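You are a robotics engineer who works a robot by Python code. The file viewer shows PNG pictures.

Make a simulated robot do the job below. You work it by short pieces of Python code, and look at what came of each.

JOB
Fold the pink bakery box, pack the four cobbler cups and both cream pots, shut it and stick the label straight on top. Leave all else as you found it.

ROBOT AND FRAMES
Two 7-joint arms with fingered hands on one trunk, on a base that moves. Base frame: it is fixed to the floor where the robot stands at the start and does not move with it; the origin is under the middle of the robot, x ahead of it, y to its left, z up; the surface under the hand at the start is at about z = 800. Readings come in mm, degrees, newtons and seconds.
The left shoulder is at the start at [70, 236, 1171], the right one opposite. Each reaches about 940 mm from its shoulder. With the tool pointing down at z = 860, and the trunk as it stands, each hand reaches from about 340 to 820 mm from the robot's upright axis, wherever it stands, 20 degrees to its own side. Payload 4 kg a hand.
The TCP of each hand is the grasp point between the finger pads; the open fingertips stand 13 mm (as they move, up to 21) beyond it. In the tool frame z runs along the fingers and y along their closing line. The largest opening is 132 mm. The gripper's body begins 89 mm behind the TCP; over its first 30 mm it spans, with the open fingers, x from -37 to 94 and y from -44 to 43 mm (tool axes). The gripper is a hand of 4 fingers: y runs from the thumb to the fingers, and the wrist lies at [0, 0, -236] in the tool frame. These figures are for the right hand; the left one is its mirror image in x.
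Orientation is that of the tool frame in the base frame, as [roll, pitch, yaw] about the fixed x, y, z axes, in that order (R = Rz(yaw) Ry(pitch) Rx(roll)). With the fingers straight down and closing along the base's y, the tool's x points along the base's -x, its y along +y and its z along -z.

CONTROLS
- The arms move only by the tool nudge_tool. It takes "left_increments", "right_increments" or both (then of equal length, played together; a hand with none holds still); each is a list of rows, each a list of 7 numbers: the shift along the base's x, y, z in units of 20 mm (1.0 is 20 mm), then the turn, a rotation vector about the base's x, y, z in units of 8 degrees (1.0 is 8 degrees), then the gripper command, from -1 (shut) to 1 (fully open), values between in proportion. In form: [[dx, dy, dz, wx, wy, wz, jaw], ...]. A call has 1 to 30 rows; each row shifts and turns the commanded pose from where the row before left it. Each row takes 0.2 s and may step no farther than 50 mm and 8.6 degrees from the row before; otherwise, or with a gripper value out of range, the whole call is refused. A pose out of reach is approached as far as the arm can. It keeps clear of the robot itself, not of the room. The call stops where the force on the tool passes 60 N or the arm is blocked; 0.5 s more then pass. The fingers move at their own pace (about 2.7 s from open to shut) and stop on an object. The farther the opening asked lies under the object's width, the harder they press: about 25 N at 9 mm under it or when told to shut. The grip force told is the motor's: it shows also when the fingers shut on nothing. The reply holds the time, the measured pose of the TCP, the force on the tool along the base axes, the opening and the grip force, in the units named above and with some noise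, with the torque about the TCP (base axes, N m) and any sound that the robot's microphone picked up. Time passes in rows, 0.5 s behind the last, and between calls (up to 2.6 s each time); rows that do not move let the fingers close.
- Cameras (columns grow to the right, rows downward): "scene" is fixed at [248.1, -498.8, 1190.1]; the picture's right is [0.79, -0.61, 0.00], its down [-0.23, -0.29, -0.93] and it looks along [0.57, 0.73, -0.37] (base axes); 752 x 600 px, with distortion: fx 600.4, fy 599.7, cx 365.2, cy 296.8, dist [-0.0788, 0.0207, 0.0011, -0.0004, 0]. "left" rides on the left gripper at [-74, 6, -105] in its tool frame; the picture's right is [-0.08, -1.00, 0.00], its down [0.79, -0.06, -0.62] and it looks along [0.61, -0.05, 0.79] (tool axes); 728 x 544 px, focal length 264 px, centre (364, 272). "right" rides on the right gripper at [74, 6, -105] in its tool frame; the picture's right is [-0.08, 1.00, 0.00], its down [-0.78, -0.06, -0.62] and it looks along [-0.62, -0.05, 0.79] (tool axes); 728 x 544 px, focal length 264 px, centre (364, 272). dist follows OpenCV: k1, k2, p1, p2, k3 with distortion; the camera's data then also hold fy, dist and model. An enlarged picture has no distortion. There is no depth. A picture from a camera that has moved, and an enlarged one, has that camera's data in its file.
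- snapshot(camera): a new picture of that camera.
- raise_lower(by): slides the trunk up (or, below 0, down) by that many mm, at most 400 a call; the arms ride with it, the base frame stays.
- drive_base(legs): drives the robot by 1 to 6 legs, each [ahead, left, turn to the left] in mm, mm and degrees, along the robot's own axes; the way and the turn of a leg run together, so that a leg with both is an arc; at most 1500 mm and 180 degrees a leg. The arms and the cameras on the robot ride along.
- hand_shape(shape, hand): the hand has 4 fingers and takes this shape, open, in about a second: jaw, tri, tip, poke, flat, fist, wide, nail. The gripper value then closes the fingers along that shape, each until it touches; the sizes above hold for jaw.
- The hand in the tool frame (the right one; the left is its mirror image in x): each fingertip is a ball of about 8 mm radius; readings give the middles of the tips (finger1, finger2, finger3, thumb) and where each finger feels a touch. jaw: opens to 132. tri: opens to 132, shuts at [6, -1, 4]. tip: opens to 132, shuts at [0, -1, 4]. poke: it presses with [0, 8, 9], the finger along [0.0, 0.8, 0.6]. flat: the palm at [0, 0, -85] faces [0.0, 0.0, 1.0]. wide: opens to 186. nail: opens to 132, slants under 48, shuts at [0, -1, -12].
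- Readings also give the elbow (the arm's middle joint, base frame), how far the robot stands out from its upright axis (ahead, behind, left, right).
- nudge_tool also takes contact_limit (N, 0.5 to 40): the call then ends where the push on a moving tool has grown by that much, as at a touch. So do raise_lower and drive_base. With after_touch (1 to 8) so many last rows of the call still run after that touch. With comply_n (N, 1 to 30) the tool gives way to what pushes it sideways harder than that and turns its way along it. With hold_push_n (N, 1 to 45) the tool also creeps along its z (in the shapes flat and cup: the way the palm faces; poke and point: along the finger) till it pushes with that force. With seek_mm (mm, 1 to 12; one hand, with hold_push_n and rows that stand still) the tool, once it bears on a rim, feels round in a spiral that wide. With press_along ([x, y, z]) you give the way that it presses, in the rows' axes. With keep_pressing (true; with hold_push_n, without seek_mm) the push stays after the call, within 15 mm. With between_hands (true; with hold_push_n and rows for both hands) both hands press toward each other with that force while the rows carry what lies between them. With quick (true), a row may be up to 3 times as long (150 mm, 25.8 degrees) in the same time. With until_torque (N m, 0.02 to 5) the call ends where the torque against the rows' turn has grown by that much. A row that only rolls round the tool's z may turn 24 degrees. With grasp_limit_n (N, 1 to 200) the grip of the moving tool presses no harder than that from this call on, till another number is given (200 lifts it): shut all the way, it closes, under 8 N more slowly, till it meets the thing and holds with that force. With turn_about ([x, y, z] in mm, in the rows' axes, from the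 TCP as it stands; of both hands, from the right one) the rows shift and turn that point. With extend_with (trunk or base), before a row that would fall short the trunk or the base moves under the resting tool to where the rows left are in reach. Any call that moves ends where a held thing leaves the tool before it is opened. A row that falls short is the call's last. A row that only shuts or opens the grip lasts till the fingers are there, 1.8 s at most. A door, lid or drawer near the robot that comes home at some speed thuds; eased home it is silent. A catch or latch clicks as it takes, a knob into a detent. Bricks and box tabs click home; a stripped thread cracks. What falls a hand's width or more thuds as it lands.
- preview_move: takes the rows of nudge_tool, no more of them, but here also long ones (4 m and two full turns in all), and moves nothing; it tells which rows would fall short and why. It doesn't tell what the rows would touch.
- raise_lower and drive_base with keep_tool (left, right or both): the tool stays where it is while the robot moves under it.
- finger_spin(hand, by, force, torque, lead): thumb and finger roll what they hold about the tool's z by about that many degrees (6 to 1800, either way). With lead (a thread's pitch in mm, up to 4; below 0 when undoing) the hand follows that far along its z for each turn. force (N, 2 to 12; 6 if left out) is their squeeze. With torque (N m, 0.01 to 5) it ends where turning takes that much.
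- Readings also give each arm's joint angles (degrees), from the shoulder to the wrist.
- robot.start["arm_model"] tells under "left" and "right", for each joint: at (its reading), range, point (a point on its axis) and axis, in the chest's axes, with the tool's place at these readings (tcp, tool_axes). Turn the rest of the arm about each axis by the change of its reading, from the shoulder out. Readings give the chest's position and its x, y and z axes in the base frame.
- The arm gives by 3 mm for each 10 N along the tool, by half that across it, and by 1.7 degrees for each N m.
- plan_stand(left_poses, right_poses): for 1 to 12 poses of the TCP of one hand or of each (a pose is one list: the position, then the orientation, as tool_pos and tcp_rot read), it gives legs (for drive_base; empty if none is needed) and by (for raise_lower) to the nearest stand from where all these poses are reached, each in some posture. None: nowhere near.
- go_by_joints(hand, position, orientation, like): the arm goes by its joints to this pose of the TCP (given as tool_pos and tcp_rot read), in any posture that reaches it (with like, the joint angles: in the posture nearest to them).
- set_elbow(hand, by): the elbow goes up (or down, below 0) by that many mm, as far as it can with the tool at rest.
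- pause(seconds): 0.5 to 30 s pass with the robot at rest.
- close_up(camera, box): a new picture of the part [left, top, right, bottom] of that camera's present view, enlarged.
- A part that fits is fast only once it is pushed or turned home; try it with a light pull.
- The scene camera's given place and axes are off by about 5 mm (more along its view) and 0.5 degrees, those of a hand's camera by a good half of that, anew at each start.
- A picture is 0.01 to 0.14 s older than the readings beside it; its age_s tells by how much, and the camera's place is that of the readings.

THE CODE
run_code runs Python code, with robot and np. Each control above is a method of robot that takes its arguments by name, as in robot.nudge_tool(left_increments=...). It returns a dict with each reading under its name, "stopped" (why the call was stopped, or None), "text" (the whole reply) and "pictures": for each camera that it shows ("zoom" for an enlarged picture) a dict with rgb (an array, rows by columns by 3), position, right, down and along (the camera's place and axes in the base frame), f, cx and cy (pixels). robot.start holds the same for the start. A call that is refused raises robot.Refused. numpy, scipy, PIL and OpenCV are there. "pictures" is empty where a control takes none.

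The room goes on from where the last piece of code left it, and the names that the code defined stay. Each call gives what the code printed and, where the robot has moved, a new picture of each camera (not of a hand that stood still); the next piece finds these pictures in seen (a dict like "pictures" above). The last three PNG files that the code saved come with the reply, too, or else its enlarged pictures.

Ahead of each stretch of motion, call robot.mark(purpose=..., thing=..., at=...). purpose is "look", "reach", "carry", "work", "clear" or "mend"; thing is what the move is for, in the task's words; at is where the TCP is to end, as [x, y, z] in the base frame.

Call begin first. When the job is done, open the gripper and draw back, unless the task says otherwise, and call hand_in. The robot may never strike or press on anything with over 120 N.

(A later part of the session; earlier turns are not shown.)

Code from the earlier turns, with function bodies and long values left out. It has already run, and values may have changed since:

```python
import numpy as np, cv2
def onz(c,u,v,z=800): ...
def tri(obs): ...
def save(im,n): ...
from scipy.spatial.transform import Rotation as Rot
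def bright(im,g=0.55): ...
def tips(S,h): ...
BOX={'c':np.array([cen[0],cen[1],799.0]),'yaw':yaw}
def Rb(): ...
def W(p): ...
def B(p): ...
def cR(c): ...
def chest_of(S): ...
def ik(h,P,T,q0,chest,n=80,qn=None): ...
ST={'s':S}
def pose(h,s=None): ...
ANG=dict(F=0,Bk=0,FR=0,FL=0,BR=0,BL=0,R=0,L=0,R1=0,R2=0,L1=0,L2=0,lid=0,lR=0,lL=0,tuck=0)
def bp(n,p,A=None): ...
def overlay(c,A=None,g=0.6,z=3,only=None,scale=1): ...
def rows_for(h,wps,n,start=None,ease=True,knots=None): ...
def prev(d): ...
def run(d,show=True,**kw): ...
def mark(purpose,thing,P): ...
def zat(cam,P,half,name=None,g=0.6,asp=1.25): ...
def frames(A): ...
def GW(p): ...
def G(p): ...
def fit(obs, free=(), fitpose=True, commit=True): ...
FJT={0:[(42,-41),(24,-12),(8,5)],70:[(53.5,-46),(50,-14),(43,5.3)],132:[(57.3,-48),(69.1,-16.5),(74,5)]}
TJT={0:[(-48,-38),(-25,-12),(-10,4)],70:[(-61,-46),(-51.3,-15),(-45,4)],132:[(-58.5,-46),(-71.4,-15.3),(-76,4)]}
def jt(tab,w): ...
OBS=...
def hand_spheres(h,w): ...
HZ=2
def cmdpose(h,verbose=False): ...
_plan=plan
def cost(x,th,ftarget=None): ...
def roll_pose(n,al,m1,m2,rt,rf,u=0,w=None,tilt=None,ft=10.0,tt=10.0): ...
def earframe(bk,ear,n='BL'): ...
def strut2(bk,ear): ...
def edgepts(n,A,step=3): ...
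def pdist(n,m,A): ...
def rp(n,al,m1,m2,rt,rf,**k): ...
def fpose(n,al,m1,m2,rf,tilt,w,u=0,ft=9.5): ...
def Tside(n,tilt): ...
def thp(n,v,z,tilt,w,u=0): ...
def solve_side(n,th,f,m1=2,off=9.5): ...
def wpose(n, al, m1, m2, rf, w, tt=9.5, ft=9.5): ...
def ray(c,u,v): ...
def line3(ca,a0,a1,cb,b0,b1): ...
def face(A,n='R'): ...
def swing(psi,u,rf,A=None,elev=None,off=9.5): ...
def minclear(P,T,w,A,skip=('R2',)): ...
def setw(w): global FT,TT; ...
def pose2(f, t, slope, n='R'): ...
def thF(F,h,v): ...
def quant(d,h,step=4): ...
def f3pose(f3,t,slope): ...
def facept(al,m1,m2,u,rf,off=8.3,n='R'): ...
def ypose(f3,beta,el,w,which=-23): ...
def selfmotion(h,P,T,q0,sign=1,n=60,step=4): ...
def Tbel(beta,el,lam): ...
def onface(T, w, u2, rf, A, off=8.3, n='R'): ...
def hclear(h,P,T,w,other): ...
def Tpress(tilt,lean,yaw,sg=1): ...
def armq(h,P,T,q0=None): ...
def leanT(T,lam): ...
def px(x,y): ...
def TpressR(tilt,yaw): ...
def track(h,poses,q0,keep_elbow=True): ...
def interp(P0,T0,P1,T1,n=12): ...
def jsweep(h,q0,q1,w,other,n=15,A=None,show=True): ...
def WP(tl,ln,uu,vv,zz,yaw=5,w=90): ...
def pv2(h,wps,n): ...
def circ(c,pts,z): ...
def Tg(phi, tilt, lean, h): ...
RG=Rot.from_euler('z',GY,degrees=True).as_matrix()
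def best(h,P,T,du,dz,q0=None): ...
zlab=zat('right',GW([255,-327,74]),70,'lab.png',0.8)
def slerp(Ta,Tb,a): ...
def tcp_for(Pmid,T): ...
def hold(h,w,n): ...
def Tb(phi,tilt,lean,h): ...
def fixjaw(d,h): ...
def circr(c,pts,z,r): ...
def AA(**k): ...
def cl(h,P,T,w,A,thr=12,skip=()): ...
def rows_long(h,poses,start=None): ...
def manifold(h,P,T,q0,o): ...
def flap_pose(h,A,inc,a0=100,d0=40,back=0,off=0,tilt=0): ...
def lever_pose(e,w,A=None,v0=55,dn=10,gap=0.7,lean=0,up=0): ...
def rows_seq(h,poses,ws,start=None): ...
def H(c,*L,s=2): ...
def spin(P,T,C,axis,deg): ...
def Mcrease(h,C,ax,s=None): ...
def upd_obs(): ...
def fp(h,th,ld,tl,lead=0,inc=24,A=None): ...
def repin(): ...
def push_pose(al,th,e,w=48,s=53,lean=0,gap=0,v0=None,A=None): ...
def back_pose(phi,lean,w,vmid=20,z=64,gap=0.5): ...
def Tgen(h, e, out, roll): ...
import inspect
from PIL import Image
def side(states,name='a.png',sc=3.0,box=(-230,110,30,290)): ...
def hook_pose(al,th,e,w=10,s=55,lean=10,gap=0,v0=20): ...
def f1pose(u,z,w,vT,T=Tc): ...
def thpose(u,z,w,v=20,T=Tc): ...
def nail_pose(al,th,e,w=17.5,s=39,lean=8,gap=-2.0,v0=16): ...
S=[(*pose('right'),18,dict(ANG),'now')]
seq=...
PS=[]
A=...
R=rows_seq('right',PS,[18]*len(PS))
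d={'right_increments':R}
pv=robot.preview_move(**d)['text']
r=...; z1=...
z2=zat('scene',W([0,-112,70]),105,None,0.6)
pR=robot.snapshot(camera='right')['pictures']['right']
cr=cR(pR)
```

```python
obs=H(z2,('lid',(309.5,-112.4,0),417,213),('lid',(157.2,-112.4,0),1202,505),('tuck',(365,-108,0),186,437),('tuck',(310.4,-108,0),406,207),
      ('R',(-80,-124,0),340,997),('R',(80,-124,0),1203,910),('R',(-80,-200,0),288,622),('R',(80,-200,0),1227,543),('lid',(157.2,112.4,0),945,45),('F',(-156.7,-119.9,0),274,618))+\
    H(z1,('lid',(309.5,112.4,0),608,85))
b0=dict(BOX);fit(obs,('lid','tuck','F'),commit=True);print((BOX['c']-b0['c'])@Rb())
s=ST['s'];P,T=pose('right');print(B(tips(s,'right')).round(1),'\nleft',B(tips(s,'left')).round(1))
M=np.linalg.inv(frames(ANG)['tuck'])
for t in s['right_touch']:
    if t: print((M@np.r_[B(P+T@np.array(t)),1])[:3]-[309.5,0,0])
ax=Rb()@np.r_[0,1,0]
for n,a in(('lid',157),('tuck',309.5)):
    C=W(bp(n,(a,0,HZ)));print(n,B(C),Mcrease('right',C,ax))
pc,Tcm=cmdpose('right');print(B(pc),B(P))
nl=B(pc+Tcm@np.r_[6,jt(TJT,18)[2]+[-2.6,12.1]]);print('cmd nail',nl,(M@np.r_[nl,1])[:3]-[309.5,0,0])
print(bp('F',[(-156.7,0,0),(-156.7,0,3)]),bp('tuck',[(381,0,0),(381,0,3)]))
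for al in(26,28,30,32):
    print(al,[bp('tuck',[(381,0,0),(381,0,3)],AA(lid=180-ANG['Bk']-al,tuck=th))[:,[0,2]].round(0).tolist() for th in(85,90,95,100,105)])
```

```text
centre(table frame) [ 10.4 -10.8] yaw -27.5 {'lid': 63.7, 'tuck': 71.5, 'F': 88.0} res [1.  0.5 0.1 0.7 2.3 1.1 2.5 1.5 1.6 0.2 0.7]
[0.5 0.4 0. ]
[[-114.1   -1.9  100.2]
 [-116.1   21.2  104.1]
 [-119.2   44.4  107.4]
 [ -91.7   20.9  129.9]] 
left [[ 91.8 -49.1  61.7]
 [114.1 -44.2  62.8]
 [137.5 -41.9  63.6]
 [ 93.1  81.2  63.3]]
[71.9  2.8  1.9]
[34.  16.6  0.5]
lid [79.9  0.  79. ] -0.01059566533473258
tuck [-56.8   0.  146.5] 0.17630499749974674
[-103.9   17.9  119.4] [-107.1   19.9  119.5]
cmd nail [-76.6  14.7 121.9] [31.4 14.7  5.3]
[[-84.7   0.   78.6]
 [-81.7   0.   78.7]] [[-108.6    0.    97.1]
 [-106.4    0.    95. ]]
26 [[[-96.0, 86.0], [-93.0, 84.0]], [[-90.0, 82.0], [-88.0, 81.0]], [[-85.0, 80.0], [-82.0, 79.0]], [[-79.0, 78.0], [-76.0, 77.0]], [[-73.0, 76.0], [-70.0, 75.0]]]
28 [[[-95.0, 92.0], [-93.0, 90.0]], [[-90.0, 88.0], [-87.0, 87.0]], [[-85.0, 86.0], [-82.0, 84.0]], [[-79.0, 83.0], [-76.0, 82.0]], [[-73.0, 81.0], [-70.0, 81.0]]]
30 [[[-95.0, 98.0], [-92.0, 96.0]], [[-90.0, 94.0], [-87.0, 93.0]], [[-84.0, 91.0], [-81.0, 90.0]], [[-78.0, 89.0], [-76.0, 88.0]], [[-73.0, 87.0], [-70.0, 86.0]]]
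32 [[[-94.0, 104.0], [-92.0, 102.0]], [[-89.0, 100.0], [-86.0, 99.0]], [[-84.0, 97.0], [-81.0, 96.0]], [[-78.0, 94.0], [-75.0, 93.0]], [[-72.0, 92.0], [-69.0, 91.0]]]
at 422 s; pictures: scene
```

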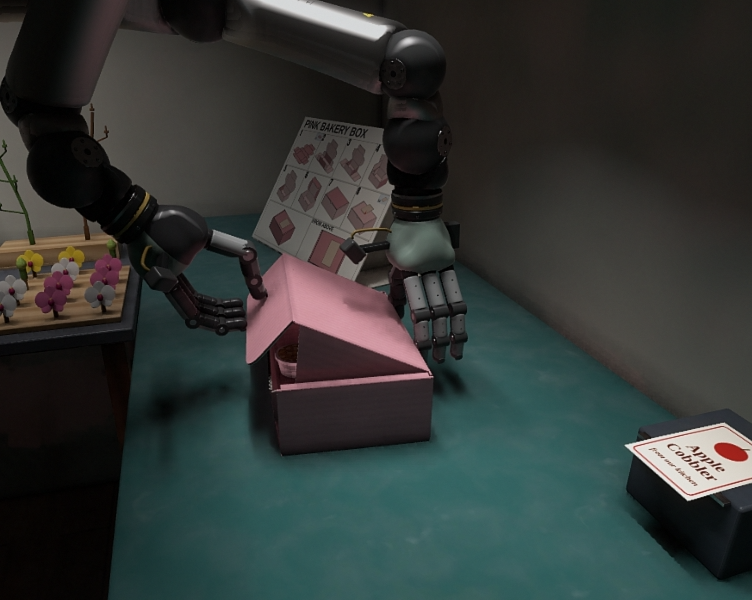

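```python
seq=[(26.3,76,46.5,32,-4.8),(26.4,80.5,46.5,32.3,-4.6),(27.4,85,46.5,32.3,-4.5),(28.8,90,46.5,32.3,-4.5),(29.7,95,46.5,32.6,-4.5),(29.7,100,46.5,33,-4.5),(29.2,103,46.5,33.5,-4.5)]
PS=[]
for al,th,e,s_,g in seq:
    P,T,A=nail_pose(al,th,e,s=s_,gap=g,lean=10,w=18,v0=15);PS.append((P,T));print(B(P).round(1),cl('right',P,T,18,A,thr=6))
R=rows_seq('right',PS,[18]*len(PS));d=fixjaw({'right_increments':R},'right')
pv=robot.preview_move(**d)['text'];print(pv)
if 'every row is in reach' in pv:
    mark('work','tuck flap of the lid',PS[-1][0])
    r=run(d)
    print(ST['s'].get('right_touch'),B(tips(ST['s'],'right')).round(1))
    z1=zat('scene',W([-40,-60,110]),100,None,0.6)
    im=overlay(z1,A,scale=2,only=('lid','tuck','F'),z=0);Image.fromarray(im).save('a.png')
```

```text
[-102.7   18.1  117.7] {'tuck': (-1.1, 'f1tip')}
[-100.8   18.1  116.5] {'tuck': (0.3, 'thtip')}
[-98.   18.1 118. ] {'tuck': (0.4, 'thtip')}
[-94.4  18.1 120.3] {'tuck': (0.3, 'thtip')}
[-91.2  18.1 121.3] {'tuck': (0.2, 'thtip')}
[-88.6  18.1 120. ] {'tuck': (-0.1, 'thtip')}
[-87.4  18.1 117.9] {'tuck': (-0.3, 'thtip')}
every row is in reach
right fingertips at the last pose, as now bent (base frame): [[536.0, 83.0, 899.0], [545.0, 104.0, 902.0], [553.0, 125.0, 905.0], [566.0, 92.0, 929.0]]
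t 423.6 stopped: None
left B [104.   17.2  67.5] z [0.04, 0.01, -1.0] y [0.16, -0.99, -0.0] F [ 5.1 -0.1  0.2] w 109.9 g 0.0 q [87, -1, -110, 48, -71, 9, 55]
right B [-90.1  19.2 116.9] z [0.68, 0.17, -0.72] y [-0.73, -0.0, -0.69] F [-5.4 -0.6  2.4] w 18.1 g 0.1 q [104, -18, -128, 118, -75, -42, 53]
    left_touch: [[-29.7, 65.9, -13.9], -, -, [-7.5, -65.6, -7.0]]
    right_touch: [-, -, -, [5.4, -21.0, 15.4]]
[None, None, None, [5.4, -21.0, 15.4]] [[ -95.5   -2.5   99.4]
 [ -99.    20.4  101.5]
 [-102.2   43.6  104.6]
 [ -73.1   20.8  127.7]]
at 424 s; pictures: scene, right, a.png
```

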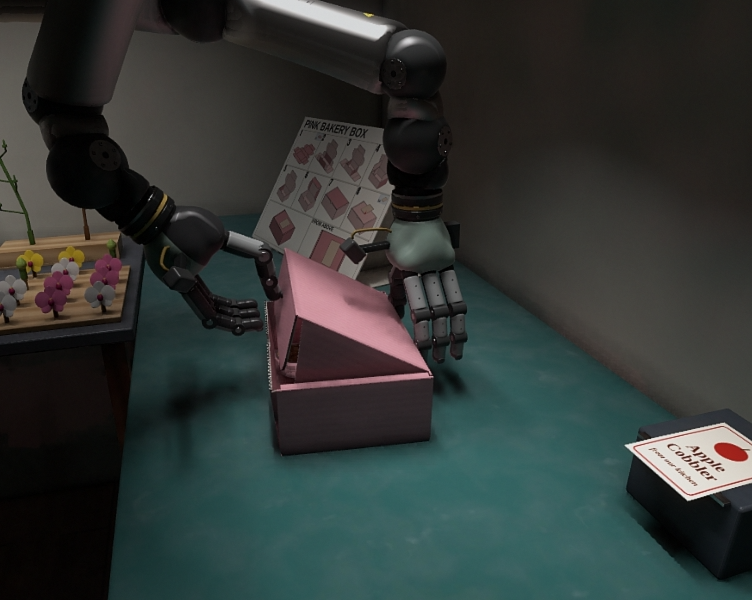

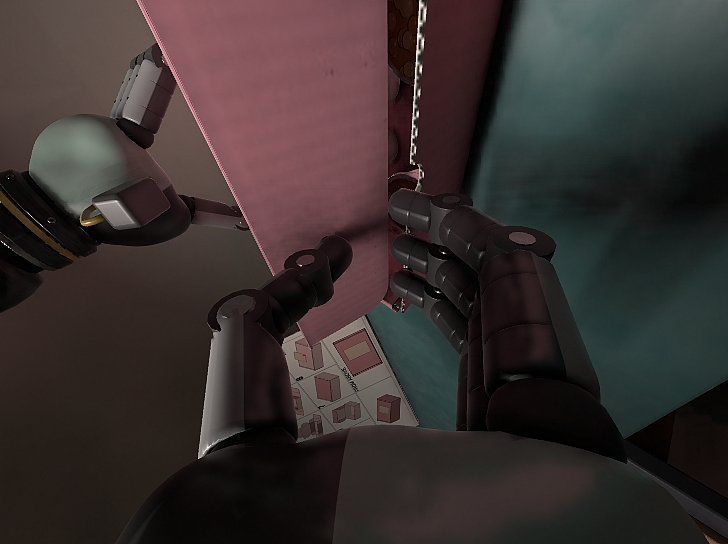

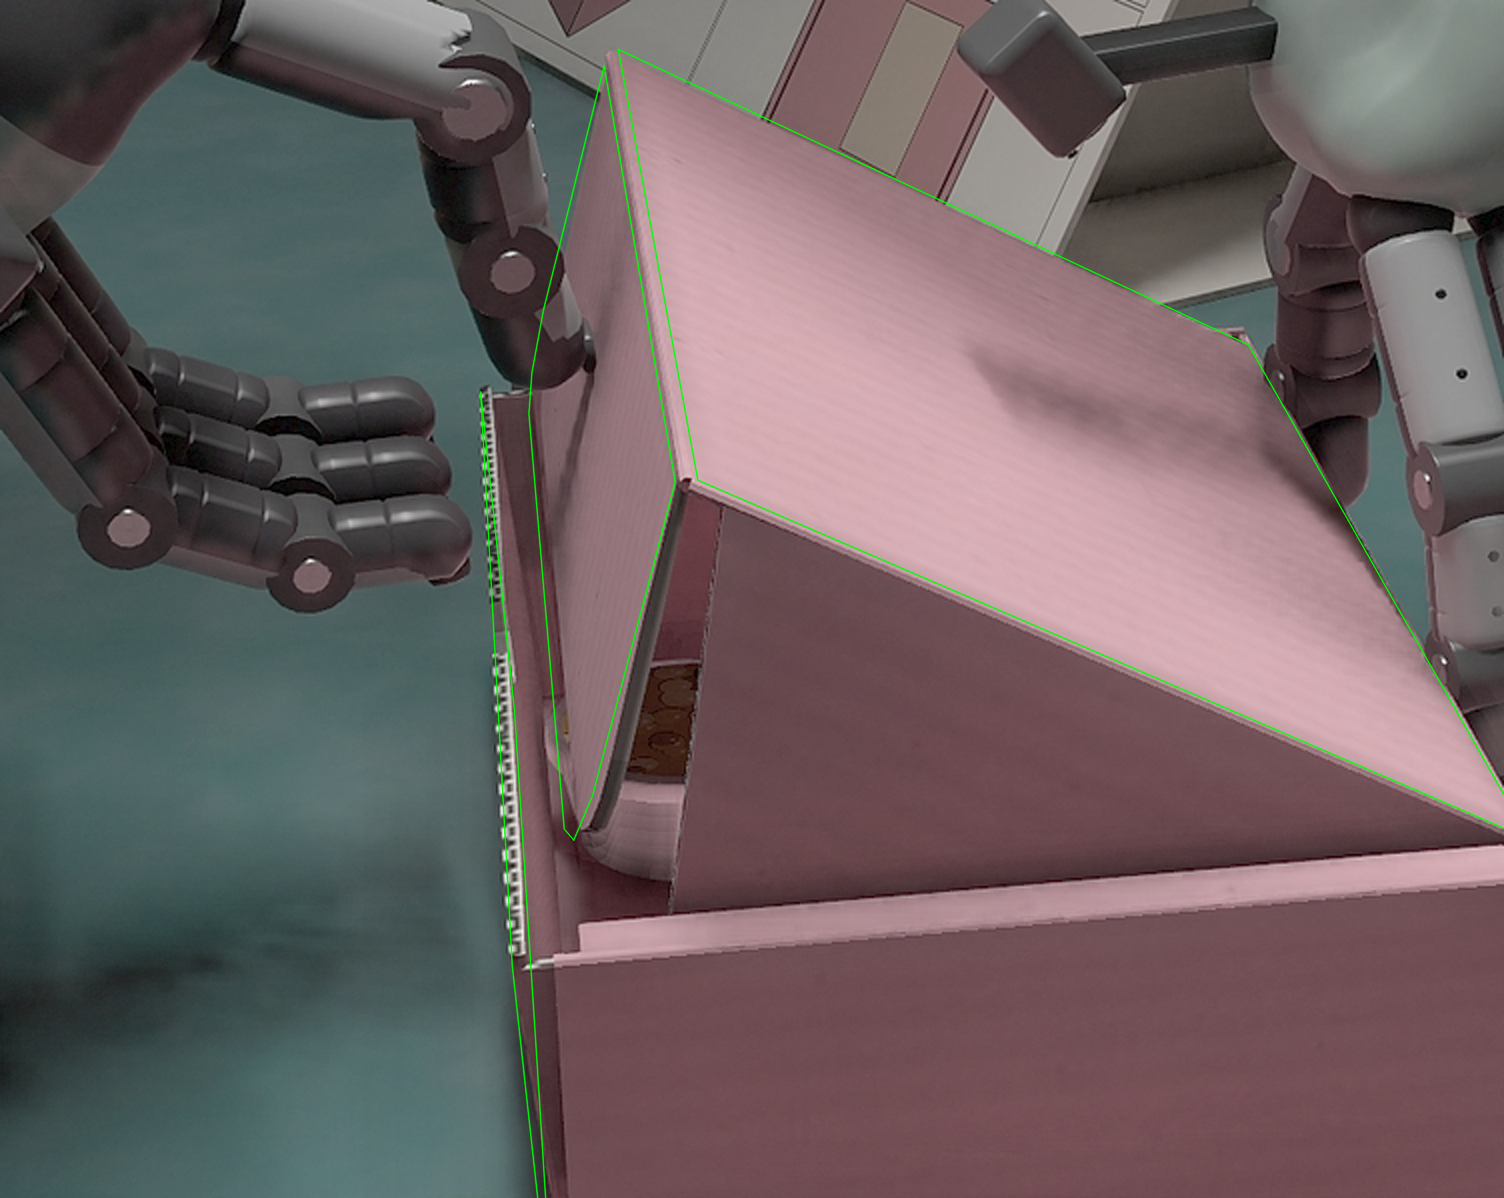

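```python
seq=[(27.3,103,46.5,34,-4.3),(25,102.5,46.5,34.8,-4.2),(22.5,101.5,46.5,35.3,-4.2),(20,100,46.5,35.5,-4.1),(18,98.5,46.5,35.5,-4),(17,97.5,46.5,35.5,-4)]
PS=[]
for al,th,e,s_,g in seq:
    P,T,A=nail_pose(al,th,e,s=s_,gap=g,lean=10,w=18,v0=15);PS.append((P,T));print(B(P).round(1),cl('right',P,T,18,A,thr=12),bp('tuck',[(381,0,0),(381,0,3)],A)[:,[0,2]].round(0).tolist())
R=rows_seq('right',PS,[18]*len(PS));d=fixjaw({'right_increments':R},'right')
pv=robot.preview_move(**d)['text'];print(pv)
print({k:(B(v[0]).round(0),v[1:]) for k,v in OBS.items()})
if 'every row is in reach' in pv:
    mark('work','tuck flap of the lid',PS[-1][0])
    r=run(d)
    print(ST['s'].get('right_touch'),B(tips(ST['s'],'right')).round(1))
    z1=zat('scene',W([-20,-60,90]),110,None,0.6)
    im=overlay(z1,A,scale=2,only=('lid','tuck','F'),z=0);Image.fromarray(im).save('a.png')
```

```text
[-89.1  18.1 112.8] {'F': (10.9, 'f1tip'), 'lid': (8.6, 'thdist'), 'tuck': (-0.2, 'thtip')} [[-75.0, 80.0], [-72.0, 79.0]]
[-91.   18.1 106.4] {'F': (7.4, 'f1tip'), 'lid': (8.2, 'thdist'), 'tuck': (-0.3, 'thtip')} [[-76.0, 74.0], [-73.0, 73.0]]
[-92.8  18.1  99.7] {'F': (6.3, 'f1tip'), 'lid': (7.6, 'thdist'), 'tuck': (-0.4, 'thtip')} [[-77.0, 68.0], [-74.0, 67.0]]
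[-94.8  18.1  93.2] {'F': (8.1, 'f1tip'), 'lid': (7.3, 'thdist'), 'tuck': (-0.4, 'thtip')} [[-78.0, 61.0], [-75.0, 61.0]]
[-96.3  18.1  88.2] {'F': (9.8, 'f1tip'), 'lid': (7.1, 'thdist'), 'tuck': (-0.4, 'thtip')} [[-79.0, 56.0], [-76.0, 55.0]]
[-97.1  18.1  85.6] {'F': (8.9, 'thtip'), 'lid': (7.1, 'thdist'), 'tuck': (-0.4, 'thtip')} [[-80.0, 53.0], [-77.0, 53.0]]
every row is in reach
right fingertips at the last pose, as now bent (base frame): [[529.0, 86.0, 868.0], [536.0, 108.0, 871.0], [544.0, 129.0, 874.0], [559.0, 96.0, 896.0]]
{'cup1': (array([-48.,  54.,   3.]), (28.7, 24.3)), 'cup2': (array([42., 54.,  3.]), (28.7, 24.3)), 'cup3': (array([-47., -58.,   3.]), (28.7, 24.3)), 'cup4': (array([ 41., -56.,   3.]), (28.7, 24.3)), 'pot1': (array([ -3., -25.,   3.]), (21.5, 24.3)), 'pot2': (array([-3., 21.,  3.]), (21.5, 24.3))}
t 425.3 stopped: None
left B [103.6  17.2  67.4] z [0.03, 0.01, -1.0] y [0.17, -0.99, -0.0] F [ 4.8 -0.3  1. ] w 109.8 g 0.0 q [87, 0, -110, 48, -71, 9, 55]
right B [-97.9  18.7  86.4] z [0.68, 0.18, -0.71] y [-0.72, -0.01, -0.69] F [-2.4  0.5  2.1] w 16.1 g 0.0 q [98, -19, -130, 115, -77, -47, 53]
    left_touch: [[-30.1, 66.5, -13.9], -, -, [-7.4, -67.3, -11.9]]
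    right_touch: [-, -, -, [6.1, -22.1, 15.4]]
[None, None, None, [6.1, -22.1, 15.4]] [[-103.1   -2.9   68.8]
 [-106.8   19.9   70.9]
 [-110.2   43.    74.2]
 [ -81.    20.4   97.3]]
at 425 s; pictures: scene, right, a.png
```

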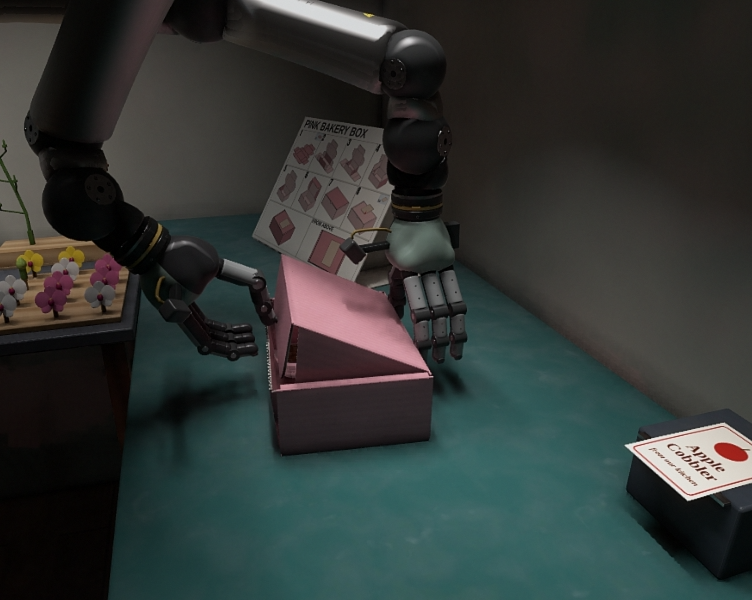

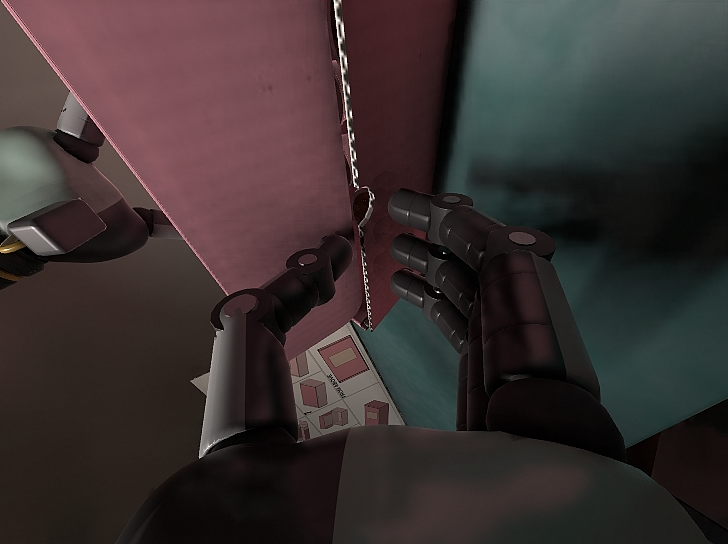

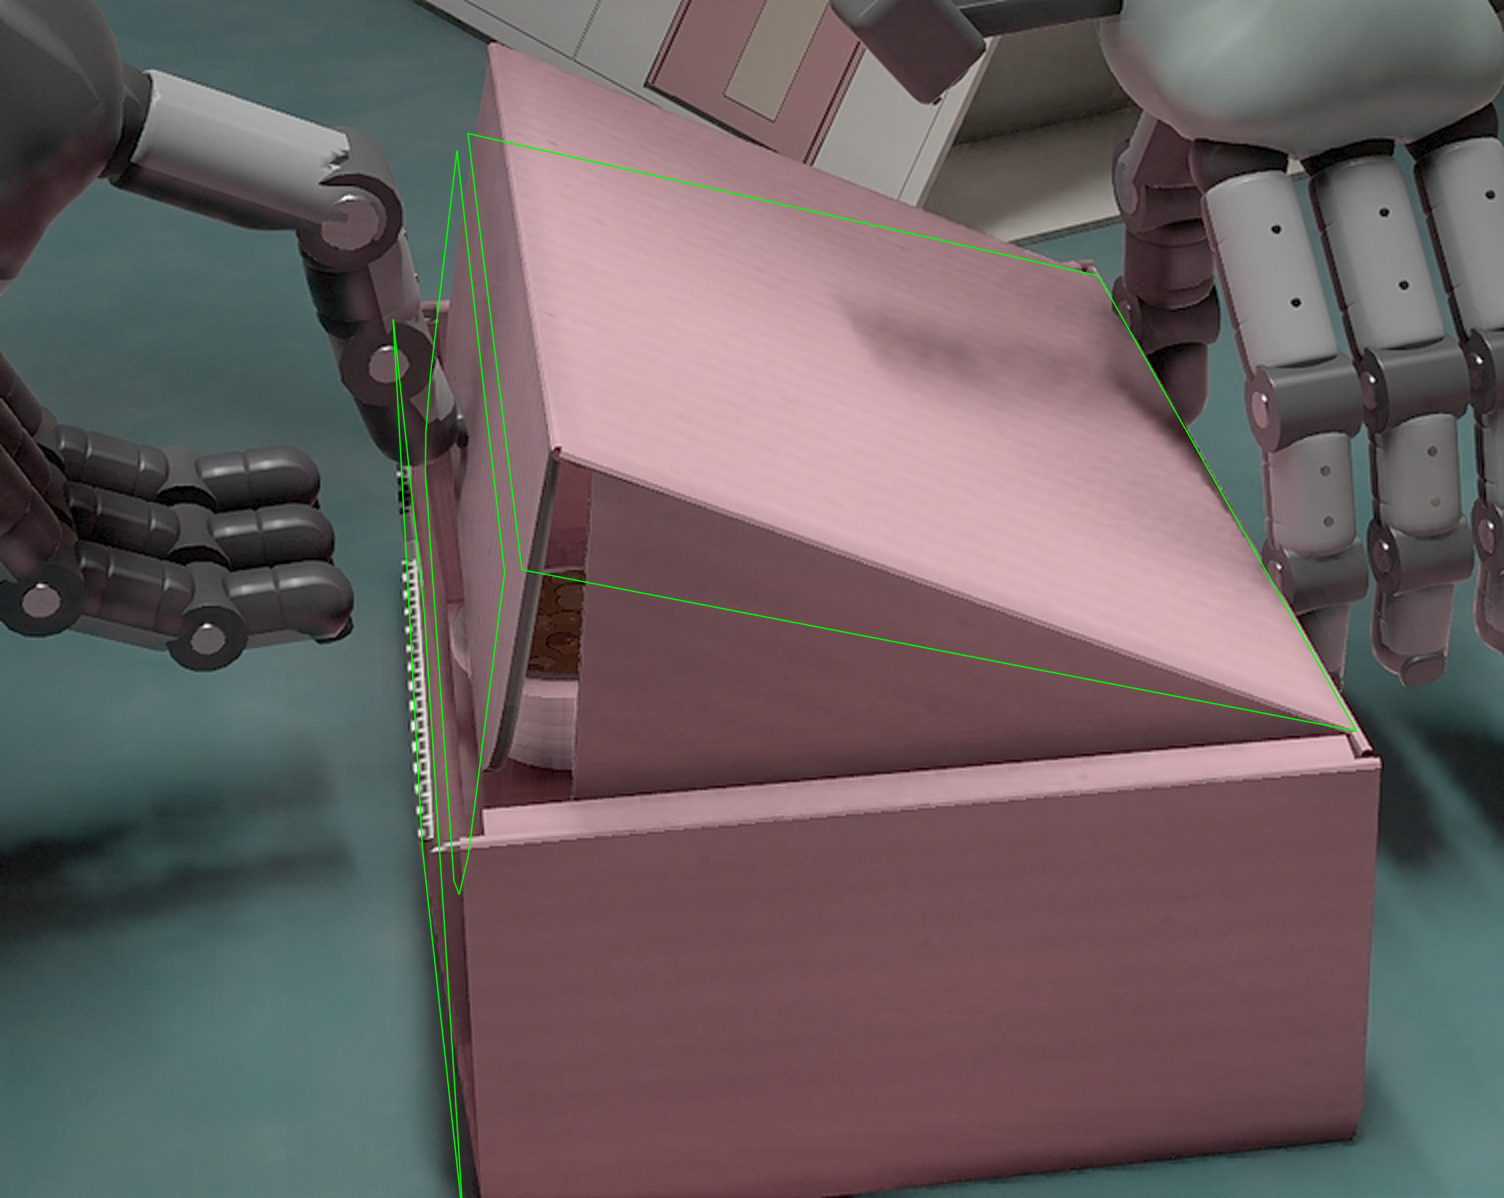

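```python
obs=H(z1,('lid',(309.5,-112.4,0),561,452),('lid',(309.5,112.4,0),495,45),('tuck',(365,-108,0),497,730),('tuck',(310.4,-108,0),552,456))
fit(obs,('lid','tuck'),fitpose=False,commit=True)
s=ST['s'];P,T=pose('right');M=np.linalg.inv(frames(ANG)['tuck'])
print((M@np.r_[B(P+T@np.array(s['right_touch'][3])),1])[:3]-[309.5,0,0],bp('tuck',[(381,0,0),(381,0,3)]).round(1))
ax=Rb()@np.r_[0,1,0]
for n,a in(('lid',157),('tuck',309.5)):
    C=W(bp(n,(a,0,HZ)));print(n,B(C),Mcrease('right',C,ax))
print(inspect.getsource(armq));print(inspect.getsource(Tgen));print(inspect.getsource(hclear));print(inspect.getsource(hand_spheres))
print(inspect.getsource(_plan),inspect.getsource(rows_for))
zc=zat('scene',GW([150,390,90]),130,'z2.png',0.8)
save(bright(zlab['rgb'],0.7),'z3.png')
```

```text
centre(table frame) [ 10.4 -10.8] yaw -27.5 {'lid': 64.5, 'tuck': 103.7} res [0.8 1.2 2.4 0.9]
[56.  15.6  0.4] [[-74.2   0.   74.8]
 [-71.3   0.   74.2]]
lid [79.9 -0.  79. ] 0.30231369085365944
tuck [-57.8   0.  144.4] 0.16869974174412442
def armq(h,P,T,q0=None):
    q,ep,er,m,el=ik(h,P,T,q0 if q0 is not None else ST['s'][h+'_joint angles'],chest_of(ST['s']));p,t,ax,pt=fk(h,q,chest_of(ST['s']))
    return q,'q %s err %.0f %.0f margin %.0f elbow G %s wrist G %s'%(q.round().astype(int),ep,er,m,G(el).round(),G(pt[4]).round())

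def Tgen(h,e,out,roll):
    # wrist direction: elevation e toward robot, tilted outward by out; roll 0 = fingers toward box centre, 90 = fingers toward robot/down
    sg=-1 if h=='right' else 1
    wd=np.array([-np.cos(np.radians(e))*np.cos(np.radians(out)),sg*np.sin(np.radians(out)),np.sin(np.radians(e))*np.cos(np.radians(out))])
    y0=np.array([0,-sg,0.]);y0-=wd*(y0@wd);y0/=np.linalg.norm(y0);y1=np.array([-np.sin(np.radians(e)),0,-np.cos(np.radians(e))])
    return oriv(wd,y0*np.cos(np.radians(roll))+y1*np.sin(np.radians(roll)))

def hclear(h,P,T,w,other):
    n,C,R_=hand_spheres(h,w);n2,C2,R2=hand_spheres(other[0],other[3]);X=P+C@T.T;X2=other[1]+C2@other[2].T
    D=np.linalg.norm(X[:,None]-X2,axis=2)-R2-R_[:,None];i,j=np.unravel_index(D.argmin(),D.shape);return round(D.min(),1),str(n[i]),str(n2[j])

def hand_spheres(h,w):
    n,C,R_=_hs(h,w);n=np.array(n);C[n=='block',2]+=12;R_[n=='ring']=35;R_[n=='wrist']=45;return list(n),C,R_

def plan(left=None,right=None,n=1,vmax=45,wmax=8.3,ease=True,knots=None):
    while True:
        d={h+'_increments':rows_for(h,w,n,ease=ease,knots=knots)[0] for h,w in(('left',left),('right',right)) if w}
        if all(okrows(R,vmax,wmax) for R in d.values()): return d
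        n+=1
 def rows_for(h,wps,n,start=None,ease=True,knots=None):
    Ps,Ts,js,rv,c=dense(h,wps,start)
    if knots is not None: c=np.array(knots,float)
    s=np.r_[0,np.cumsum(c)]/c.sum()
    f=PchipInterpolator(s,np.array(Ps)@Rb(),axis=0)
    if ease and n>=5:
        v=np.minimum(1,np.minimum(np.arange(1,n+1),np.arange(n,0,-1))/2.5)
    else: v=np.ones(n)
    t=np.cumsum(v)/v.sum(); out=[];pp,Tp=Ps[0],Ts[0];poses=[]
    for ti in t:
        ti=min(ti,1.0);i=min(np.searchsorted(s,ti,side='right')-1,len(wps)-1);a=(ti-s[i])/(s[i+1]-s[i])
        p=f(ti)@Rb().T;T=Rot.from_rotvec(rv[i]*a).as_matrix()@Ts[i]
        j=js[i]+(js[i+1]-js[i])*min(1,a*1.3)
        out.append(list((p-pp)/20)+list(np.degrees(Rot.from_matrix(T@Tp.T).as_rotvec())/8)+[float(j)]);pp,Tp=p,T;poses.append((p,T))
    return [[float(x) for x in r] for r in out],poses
at 425 s; pictures: z2.png, z3.png
```

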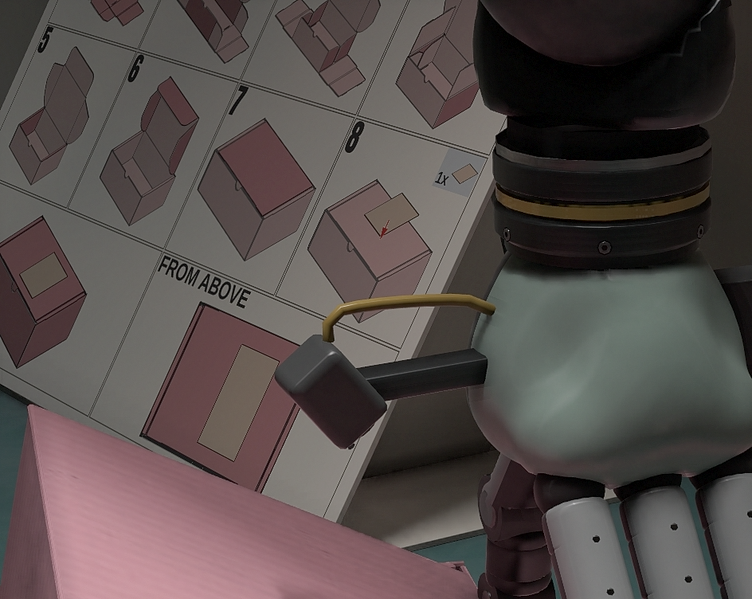

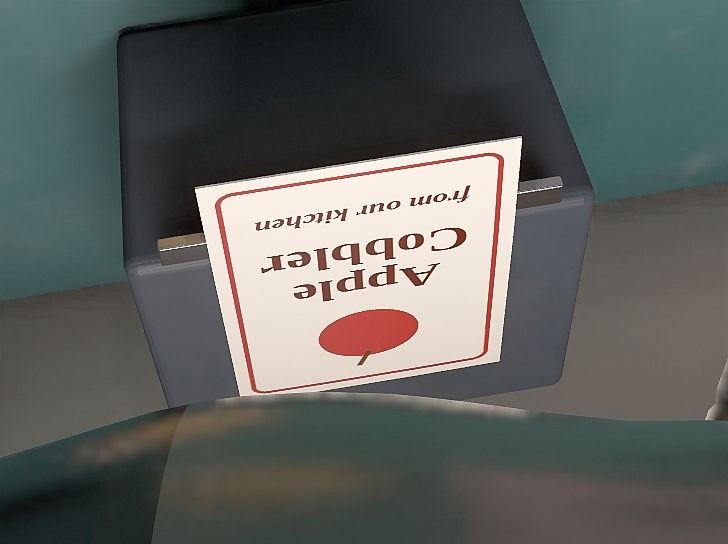

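```python
zs=zat('scene',GW([262,-326,74]),75,None,0.9)
Image.fromarray(cv2.resize(bright(zs['rgb'],0.9),None,fx=2,fy=2,interpolation=cv2.INTER_CUBIC)).save('a.png')
Image.fromarray(cv2.resize(bright(zlab['rgb'],0.9),None,fx=2,fy=2,interpolation=cv2.INTER_CUBIC)).save('b.png')
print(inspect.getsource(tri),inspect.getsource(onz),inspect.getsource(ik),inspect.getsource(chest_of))
print(G(zlab['position']))
am=robot.start['arm_model']['right'];print({k:v for k,v in am.items()} if isinstance(am,dict) else am)
```

```text
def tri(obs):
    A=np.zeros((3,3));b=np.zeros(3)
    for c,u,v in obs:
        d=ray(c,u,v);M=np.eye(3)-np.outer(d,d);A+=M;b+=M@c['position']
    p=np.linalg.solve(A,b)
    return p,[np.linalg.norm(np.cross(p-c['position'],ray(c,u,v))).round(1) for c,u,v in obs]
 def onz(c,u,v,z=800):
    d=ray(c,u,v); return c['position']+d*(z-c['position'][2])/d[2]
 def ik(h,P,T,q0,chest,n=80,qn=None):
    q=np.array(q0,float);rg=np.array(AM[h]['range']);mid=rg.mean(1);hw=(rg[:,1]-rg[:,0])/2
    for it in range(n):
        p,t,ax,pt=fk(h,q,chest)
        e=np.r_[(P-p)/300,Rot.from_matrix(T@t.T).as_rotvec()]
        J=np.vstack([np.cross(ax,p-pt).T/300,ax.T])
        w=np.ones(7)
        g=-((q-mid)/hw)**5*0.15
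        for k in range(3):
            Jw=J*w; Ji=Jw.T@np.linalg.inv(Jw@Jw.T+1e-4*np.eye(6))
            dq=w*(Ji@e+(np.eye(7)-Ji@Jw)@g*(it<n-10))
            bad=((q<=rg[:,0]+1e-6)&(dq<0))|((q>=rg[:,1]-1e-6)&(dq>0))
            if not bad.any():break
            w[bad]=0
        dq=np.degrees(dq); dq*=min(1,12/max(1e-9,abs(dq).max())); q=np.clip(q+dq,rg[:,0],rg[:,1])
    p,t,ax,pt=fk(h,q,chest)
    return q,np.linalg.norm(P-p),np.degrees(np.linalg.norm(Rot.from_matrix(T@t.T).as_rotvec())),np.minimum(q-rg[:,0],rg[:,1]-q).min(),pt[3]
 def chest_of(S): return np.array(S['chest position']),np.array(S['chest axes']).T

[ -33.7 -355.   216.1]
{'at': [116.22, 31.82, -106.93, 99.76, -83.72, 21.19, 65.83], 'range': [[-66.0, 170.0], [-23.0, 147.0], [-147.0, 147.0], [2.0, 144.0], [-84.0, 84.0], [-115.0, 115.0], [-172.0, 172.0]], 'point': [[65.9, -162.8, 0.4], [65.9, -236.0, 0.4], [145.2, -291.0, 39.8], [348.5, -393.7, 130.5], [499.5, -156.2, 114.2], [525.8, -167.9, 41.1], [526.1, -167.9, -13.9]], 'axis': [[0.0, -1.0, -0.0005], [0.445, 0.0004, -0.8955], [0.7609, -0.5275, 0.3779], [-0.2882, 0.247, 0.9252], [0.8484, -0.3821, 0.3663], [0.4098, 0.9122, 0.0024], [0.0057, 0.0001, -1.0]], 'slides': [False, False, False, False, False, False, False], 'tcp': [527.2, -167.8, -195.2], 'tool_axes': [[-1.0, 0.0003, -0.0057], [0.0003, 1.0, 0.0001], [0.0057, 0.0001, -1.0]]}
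at 425 s; pictures: a.png, b.png
```

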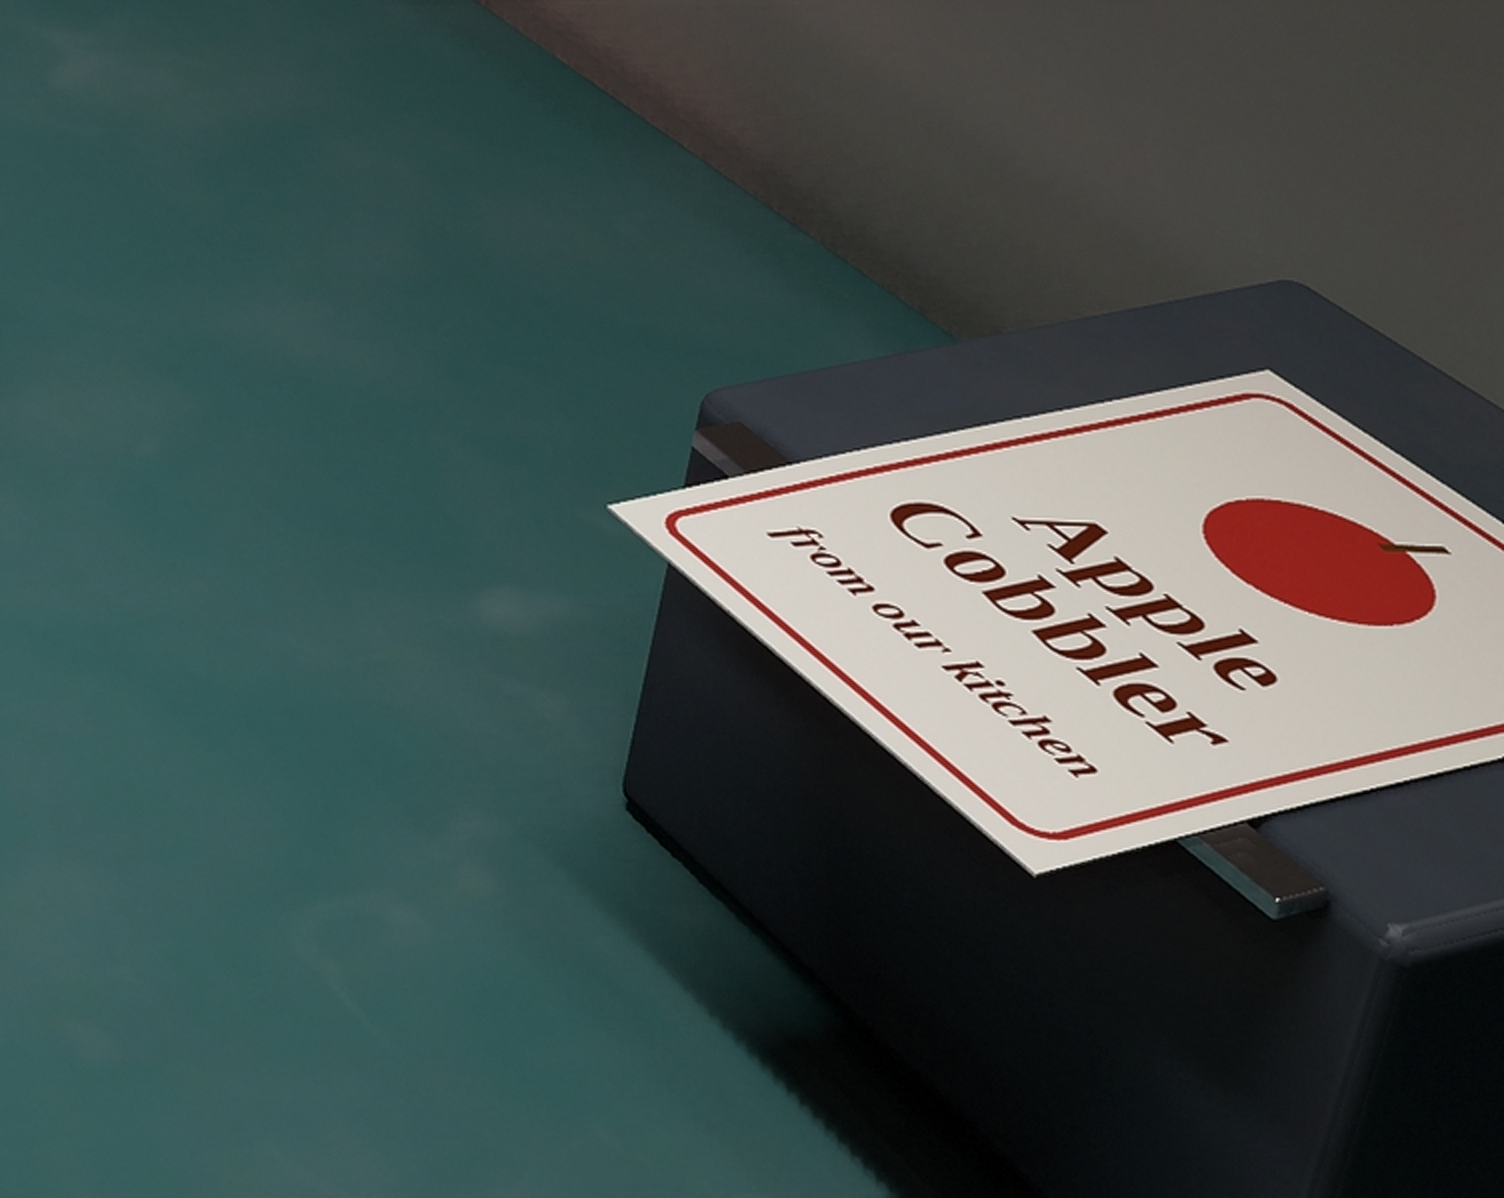

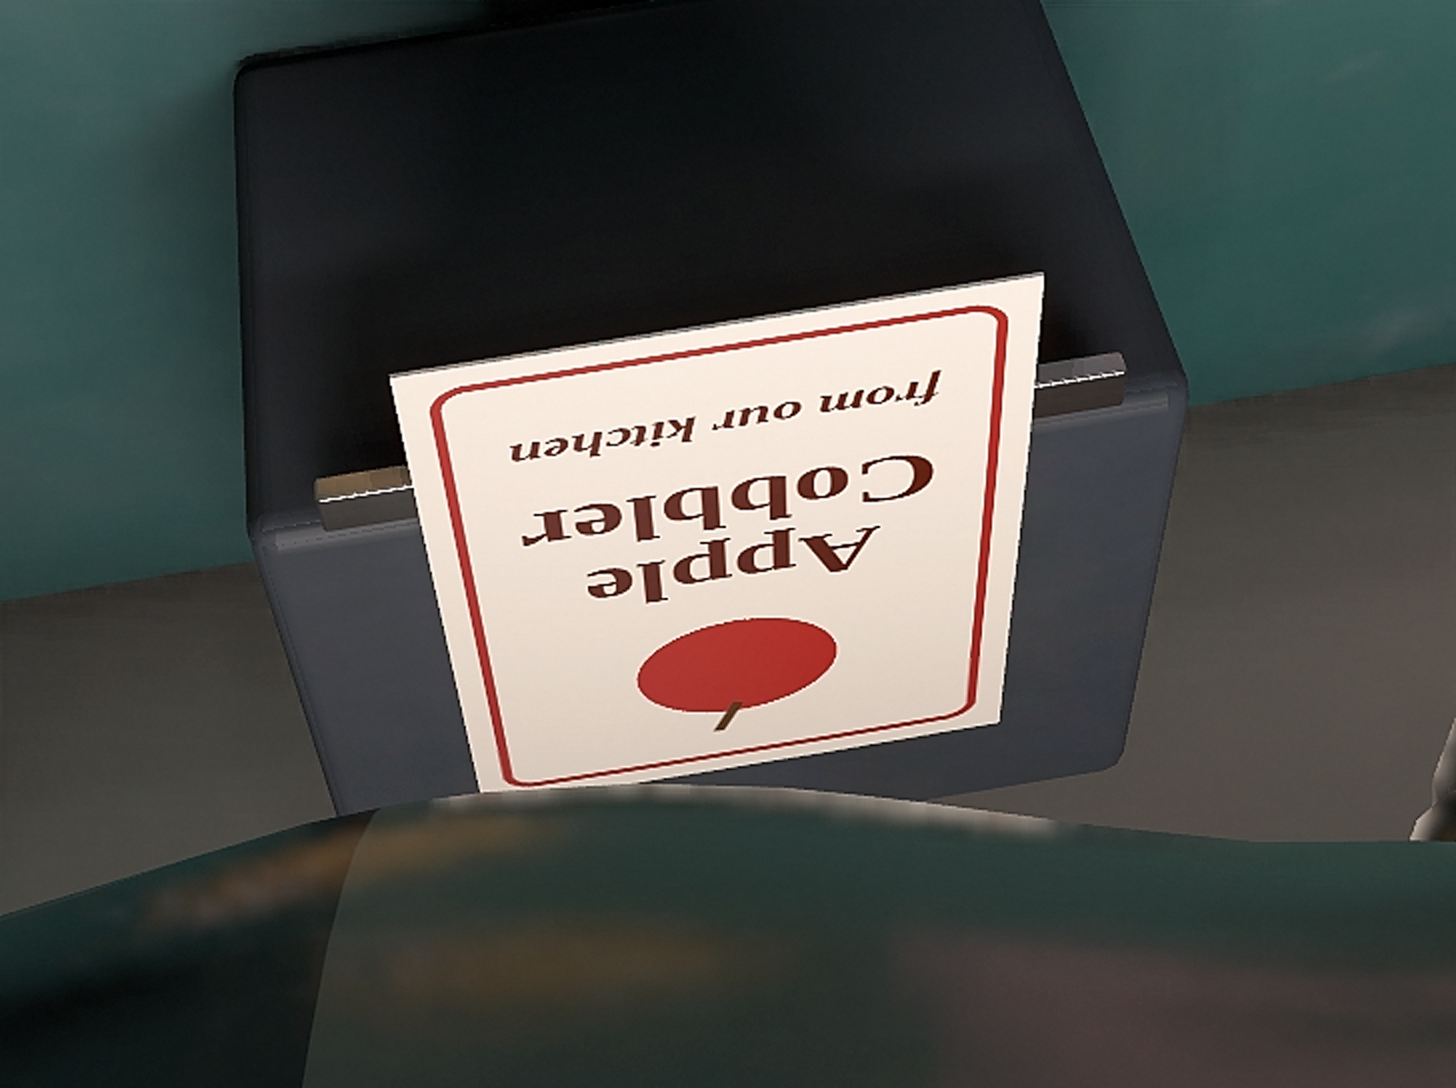

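```python
h2=lambda c,u,v:(c,u/2-.25,v/2-.25)
pts={'FL':((607,506),(1044,275)),'FR':((1037,873),(390,377)),'BL':((1270,370),(999,722)),'barL':((693,432),(1125,371)),'barR':((1275,901),(319,501))}
for k,(a,b) in pts.items():
    p,e=tri([h2(zs,*a),h2(zlab,*b)]);print(k,G(p).round(1),e,'| scene on z74',G(onz(*h2(zs,*a),874)).round(1),'z72',G(onz(*h2(zs,*a),872)).round(1))
print('disp foot',G(onz(*h2(zs,627,805),800)).round(1),G(onz(*h2(zlab,240,62),800)).round(1))
def chest_at(du,dv,dz,dyaw=0):
    c,A_=chest_of(ST['s']);Rz=Rot.from_euler('z',dyaw,degrees=True).as_matrix();return c+RG@np.r_[du,dv,dz],Rz@A_
def test(h,P,T,ch,q0):
    q,ep,er,m,el=ik(h,P,T,q0,ch);return q,ep,er,m,G(el)
q0=ST['s']['right_joint angles']
for e in(15,20,25,30):
  for du,dv,dz in((0,0,0),(0,0,-150),(0,0,-250),(0,100,0),(-100,0,0),(-100,0,-150),(-100,100,-150)):
    ch=chest_at(du,dv,dz);o=[]
    for P,T in((GW([213,-327,74]),Tg(180,-(90-e),0,'right')),(W([-45,-20,112]),Tb(180,-(90-e),0,'right'))):
        q,ep,er,m,el=test('right',P,T,ch,q0);o.append('%s err %.0f %.0f m %.0f el %s'%(q.round().astype(int),ep,er,m,el.round()))
    print(e,(du,dv,dz),' | '.join(o))
```

```text
FL [ 200.  -291.3   75.7] [np.float64(0.1), np.float64(0.1)] | scene on z74 [ 201.7 -289.5   74. ] z72 [ 203.8 -287.2   72. ]
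FR [ 202.1 -366.2   75.2] [np.float64(0.2), np.float64(0.2)] | scene on z74 [ 203.6 -365.    74. ] z72 [ 205.7 -363.2   72. ]
BL [ 313.5 -288.9   75.9] [np.float64(0.1), np.float64(0.1)] | scene on z74 [ 316.  -286.9   74. ] z72 [ 318.8 -284.6   72. ]
barL [ 223.1 -279.6   75.6] [np.float64(0.2), np.float64(0.2)] | scene on z74 [ 224.8 -277.9   74. ] z72 [ 227.  -275.5   72. ]
barR [ 225.9 -377.2   75.1] [np.float64(0.1), np.float64(0.1)] | scene on z74 [ 227.1 -376.4   74. ] z72 [ 229.4 -374.6   72. ]
disp foot [ 234.2 -270.     0. ] [ 237.7 -385.8    0. ]
15 (0, 0, 0) [  48   46  -91   80   33  -31 -107] err 0 0 m 51 el [-262. -500.  313.] | [  96  -23 -144  104  -84  -55   61] err 54 13 m 0 el [-147. -121.  499.]
15 (0, 0, -150) [  62   58  -90  102   17  -43 -102] err 0 0 m 42 el [-272. -552.  242.] | [ 129  -23 -128  126  -84  -34   67] err 38 11 m 0 el [-206. -115.  520.]
15 (0, 0, -250) [ 75  63 -87 109  -3 -47 -89] err 0 0 m 35 el [-276. -568.  193.] | [ 146  -23 -118  131  -84  -22   68] err 17 5 m 0 el [-273. -113.  488.]
15 (0, 100, 0) [  47   53  -89   76   29  -20 -101] err 0 0 m 55 el [-288. -433.  331.] | [ 105  -23 -147  117  -84  -47   72] err 47 15 m 0 el [-151.  -22.  546.]
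15 (-100, 0, 0) [ 55  32 -91  54  22 -21 -98] err 0 0 m 52 el [-306. -432.  311.] | [  89  -23 -146   87  -84  -59   54] err 17 3 m 0 el [-247. -122.  461.]
15 (-100, 0, -150) [ 68  46 -89  79   8 -33 -95] err 0 0 m 58 el [-312. -500.  241.] | [ 118  -23 -136  109  -84  -42   59] err 11 3 m 0 el [-275. -118.  468.]
15 (-100, 100, -150) [ 67  52 -87  74   7 -21 -94] err 0 0 m 60 el [-340. -430.  249.] | [ 121  -23 -147  121  -84  -45   73] err 8 2 m 0 el [-279.  -22.  482.]
20 (0, 0, 0) [  50   48  -91   83   24  -34 -104] err 0 0 m 56 el [-260. -509.  327.] | [  98  -23 -142  106  -84  -51   62] err 41 11 m 0 el [-147. -120.  509.]
20 (0, 0, -150) [ 65  59 -88 103   4 -44 -94] err 0 0 m 41 el [-269. -554.  256.] | [ 128  -23 -126  126  -84  -31   67] err 27 7 m 0 el [-206. -115.  519.]
20 (0, 0, -250) [ 79  62 -86 109 -18 -46 -79] err 0 0 m 35 el [-270. -566.  206.] | [ 145  -23 -117  130  -84  -19   67] err 6 2 m 0 el [-270. -113.  485.]
20 (0, 100, 0) [ 49  55 -88  79  21 -22 -99] err 0 0 m 59 el [-288. -441.  345.] | [ 105  -23 -147  118  -84  -46   73] err 35 11 m 0 el [-150.  -22.  544.]
20 (-100, 0, 0) [ 57  34 -90  58  14 -23 -95] err 0 0 m 56 el [-303. -442.  325.] | [  92  -23 -144   90  -84  -55   54] err 5 1 m 0 el [-247. -121.  475.]
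20 (-100, 0, -150) [ 70  46 -88  79  -2 -34 -90] err 0 0 m 59 el [-309. -501.  253.] | [ 119  -23 -134  109  -84  -39   58] err 0 0 m 0 el [-276. -118.  471.]
20 (-100, 100, -150) [ 69  53 -87  74  -2 -22 -91] err 0 0 m 60 el [-337. -431.  260.] | [ 120  -13 -142  122  -84  -49   64] err 0 0 m 0 el [-258.  -75.  485.]
25 (0, 0, 0) [ 53  49 -90  85  15 -36 -99] err 0 0 m 57 el [-257. -515.  340.] | [  99  -23 -140  108  -84  -48   62] err 29 8 m 0 el [-148. -119.  517.]
25 (0, 0, -150) [ 69  59 -87 102  -9 -44 -85] err 0 0 m 42 el [-263. -554.  268.] | [ 128  -23 -125  126  -84  -29   66] err 15 4 m 0 el [-205. -114.  518.]
25 (0, 0, -250) [ 82  60 -85 107 -31 -43 -70] err 0 0 m 37 el [-260. -560.  218.] | [ 147  -21 -116  130  -79  -16   64] err 0 0 m 2 el [-276. -121.  495.]
25 (0, 100, 0) [ 52  56 -88  81  12 -24 -96] err 0 0 m 59 el [-285. -446.  358.] | [ 104  -23 -147  120  -84  -46   74] err 24 8 m 0 el [-150.  -22.  543.]
25 (-100, 0, 0) [ 59  35 -89  59   6 -24 -93] err 0 0 m 57 el [-298. -447.  337.] | [  91  -17 -137   92  -84  -56   47] err 0 0 m 0 el [-235. -149.  476.]
25 (-100, 0, -150) [ 73  45 -87  79 -12 -33 -85] err 0 0 m 60 el [-303. -498.  265.] | [ 118  -17 -129  109  -82  -38   49] err 0 0 m 2 el [-263. -152.  478.]
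25 (-100, 100, -150) [ 72  52 -86  73 -11 -22 -88] err 0 0 m 61 el [-331. -429.  271.] | [ 120   -4 -136  122  -80  -48   50] err 0 0 m 4 el [-249. -127.  493.]
30 (0, 0, 0) [ 56  50 -89  86   4 -37 -93] err 0 0 m 58 el [-251. -518.  352.] | [ 100  -23 -138  109  -84  -45   61] err 18 5 m 0 el [-149. -119.  522.]
30 (0, 0, -150) [ 72  58 -86 101 -22 -42 -77] err 0 0 m 43 el [-254. -550.  279.] | [ 128  -23 -123  125  -84  -26   65] err 4 1 m 0 el [-204. -114.  516.]
30 (0, 0, -250) [ 86  58 -85 104 -42 -40 -64] err 0 0 m 40 el [-249. -553.  230.] | [ 146  -16 -115  129  -77  -14   57] err 0 0 m 7 el [-265. -152.  503.]
30 (0, 100, 0) [ 55  57 -87  82   3 -25 -93] err 0 0 m 60 el [-281. -448.  369.] | [ 104  -23 -147  121  -84  -46   75] err 13 4 m 0 el [-150.  -22.  541.]
30 (-100, 0, 0) [ 62  35 -89  60  -3 -25 -90] err 0 0 m 58 el [-292. -448.  350.] | [  87   -7 -124   93  -84  -61   32] err 0 0 m 0 el [-220. -204.  456.]
30 (-100, 0, -150) [ 76  44 -86  77 -22 -32 -81] err 0 0 m 61 el [-295. -493.  277.] | [ 119  -12 -126  110  -78  -36   41] err 0 0 m 6 el [-256. -179.  485.]
30 (-100, 100, -150) [ 75  51 -86  72 -20 -20 -86] err 0 0 m 61 el [-323. -424.  282.] | [ 119    4 -130  122  -77  -45   39] err 0 0 m 7 el [-245. -172.  493.]
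at 425 s; pictures: none, as the robot has not moved
```

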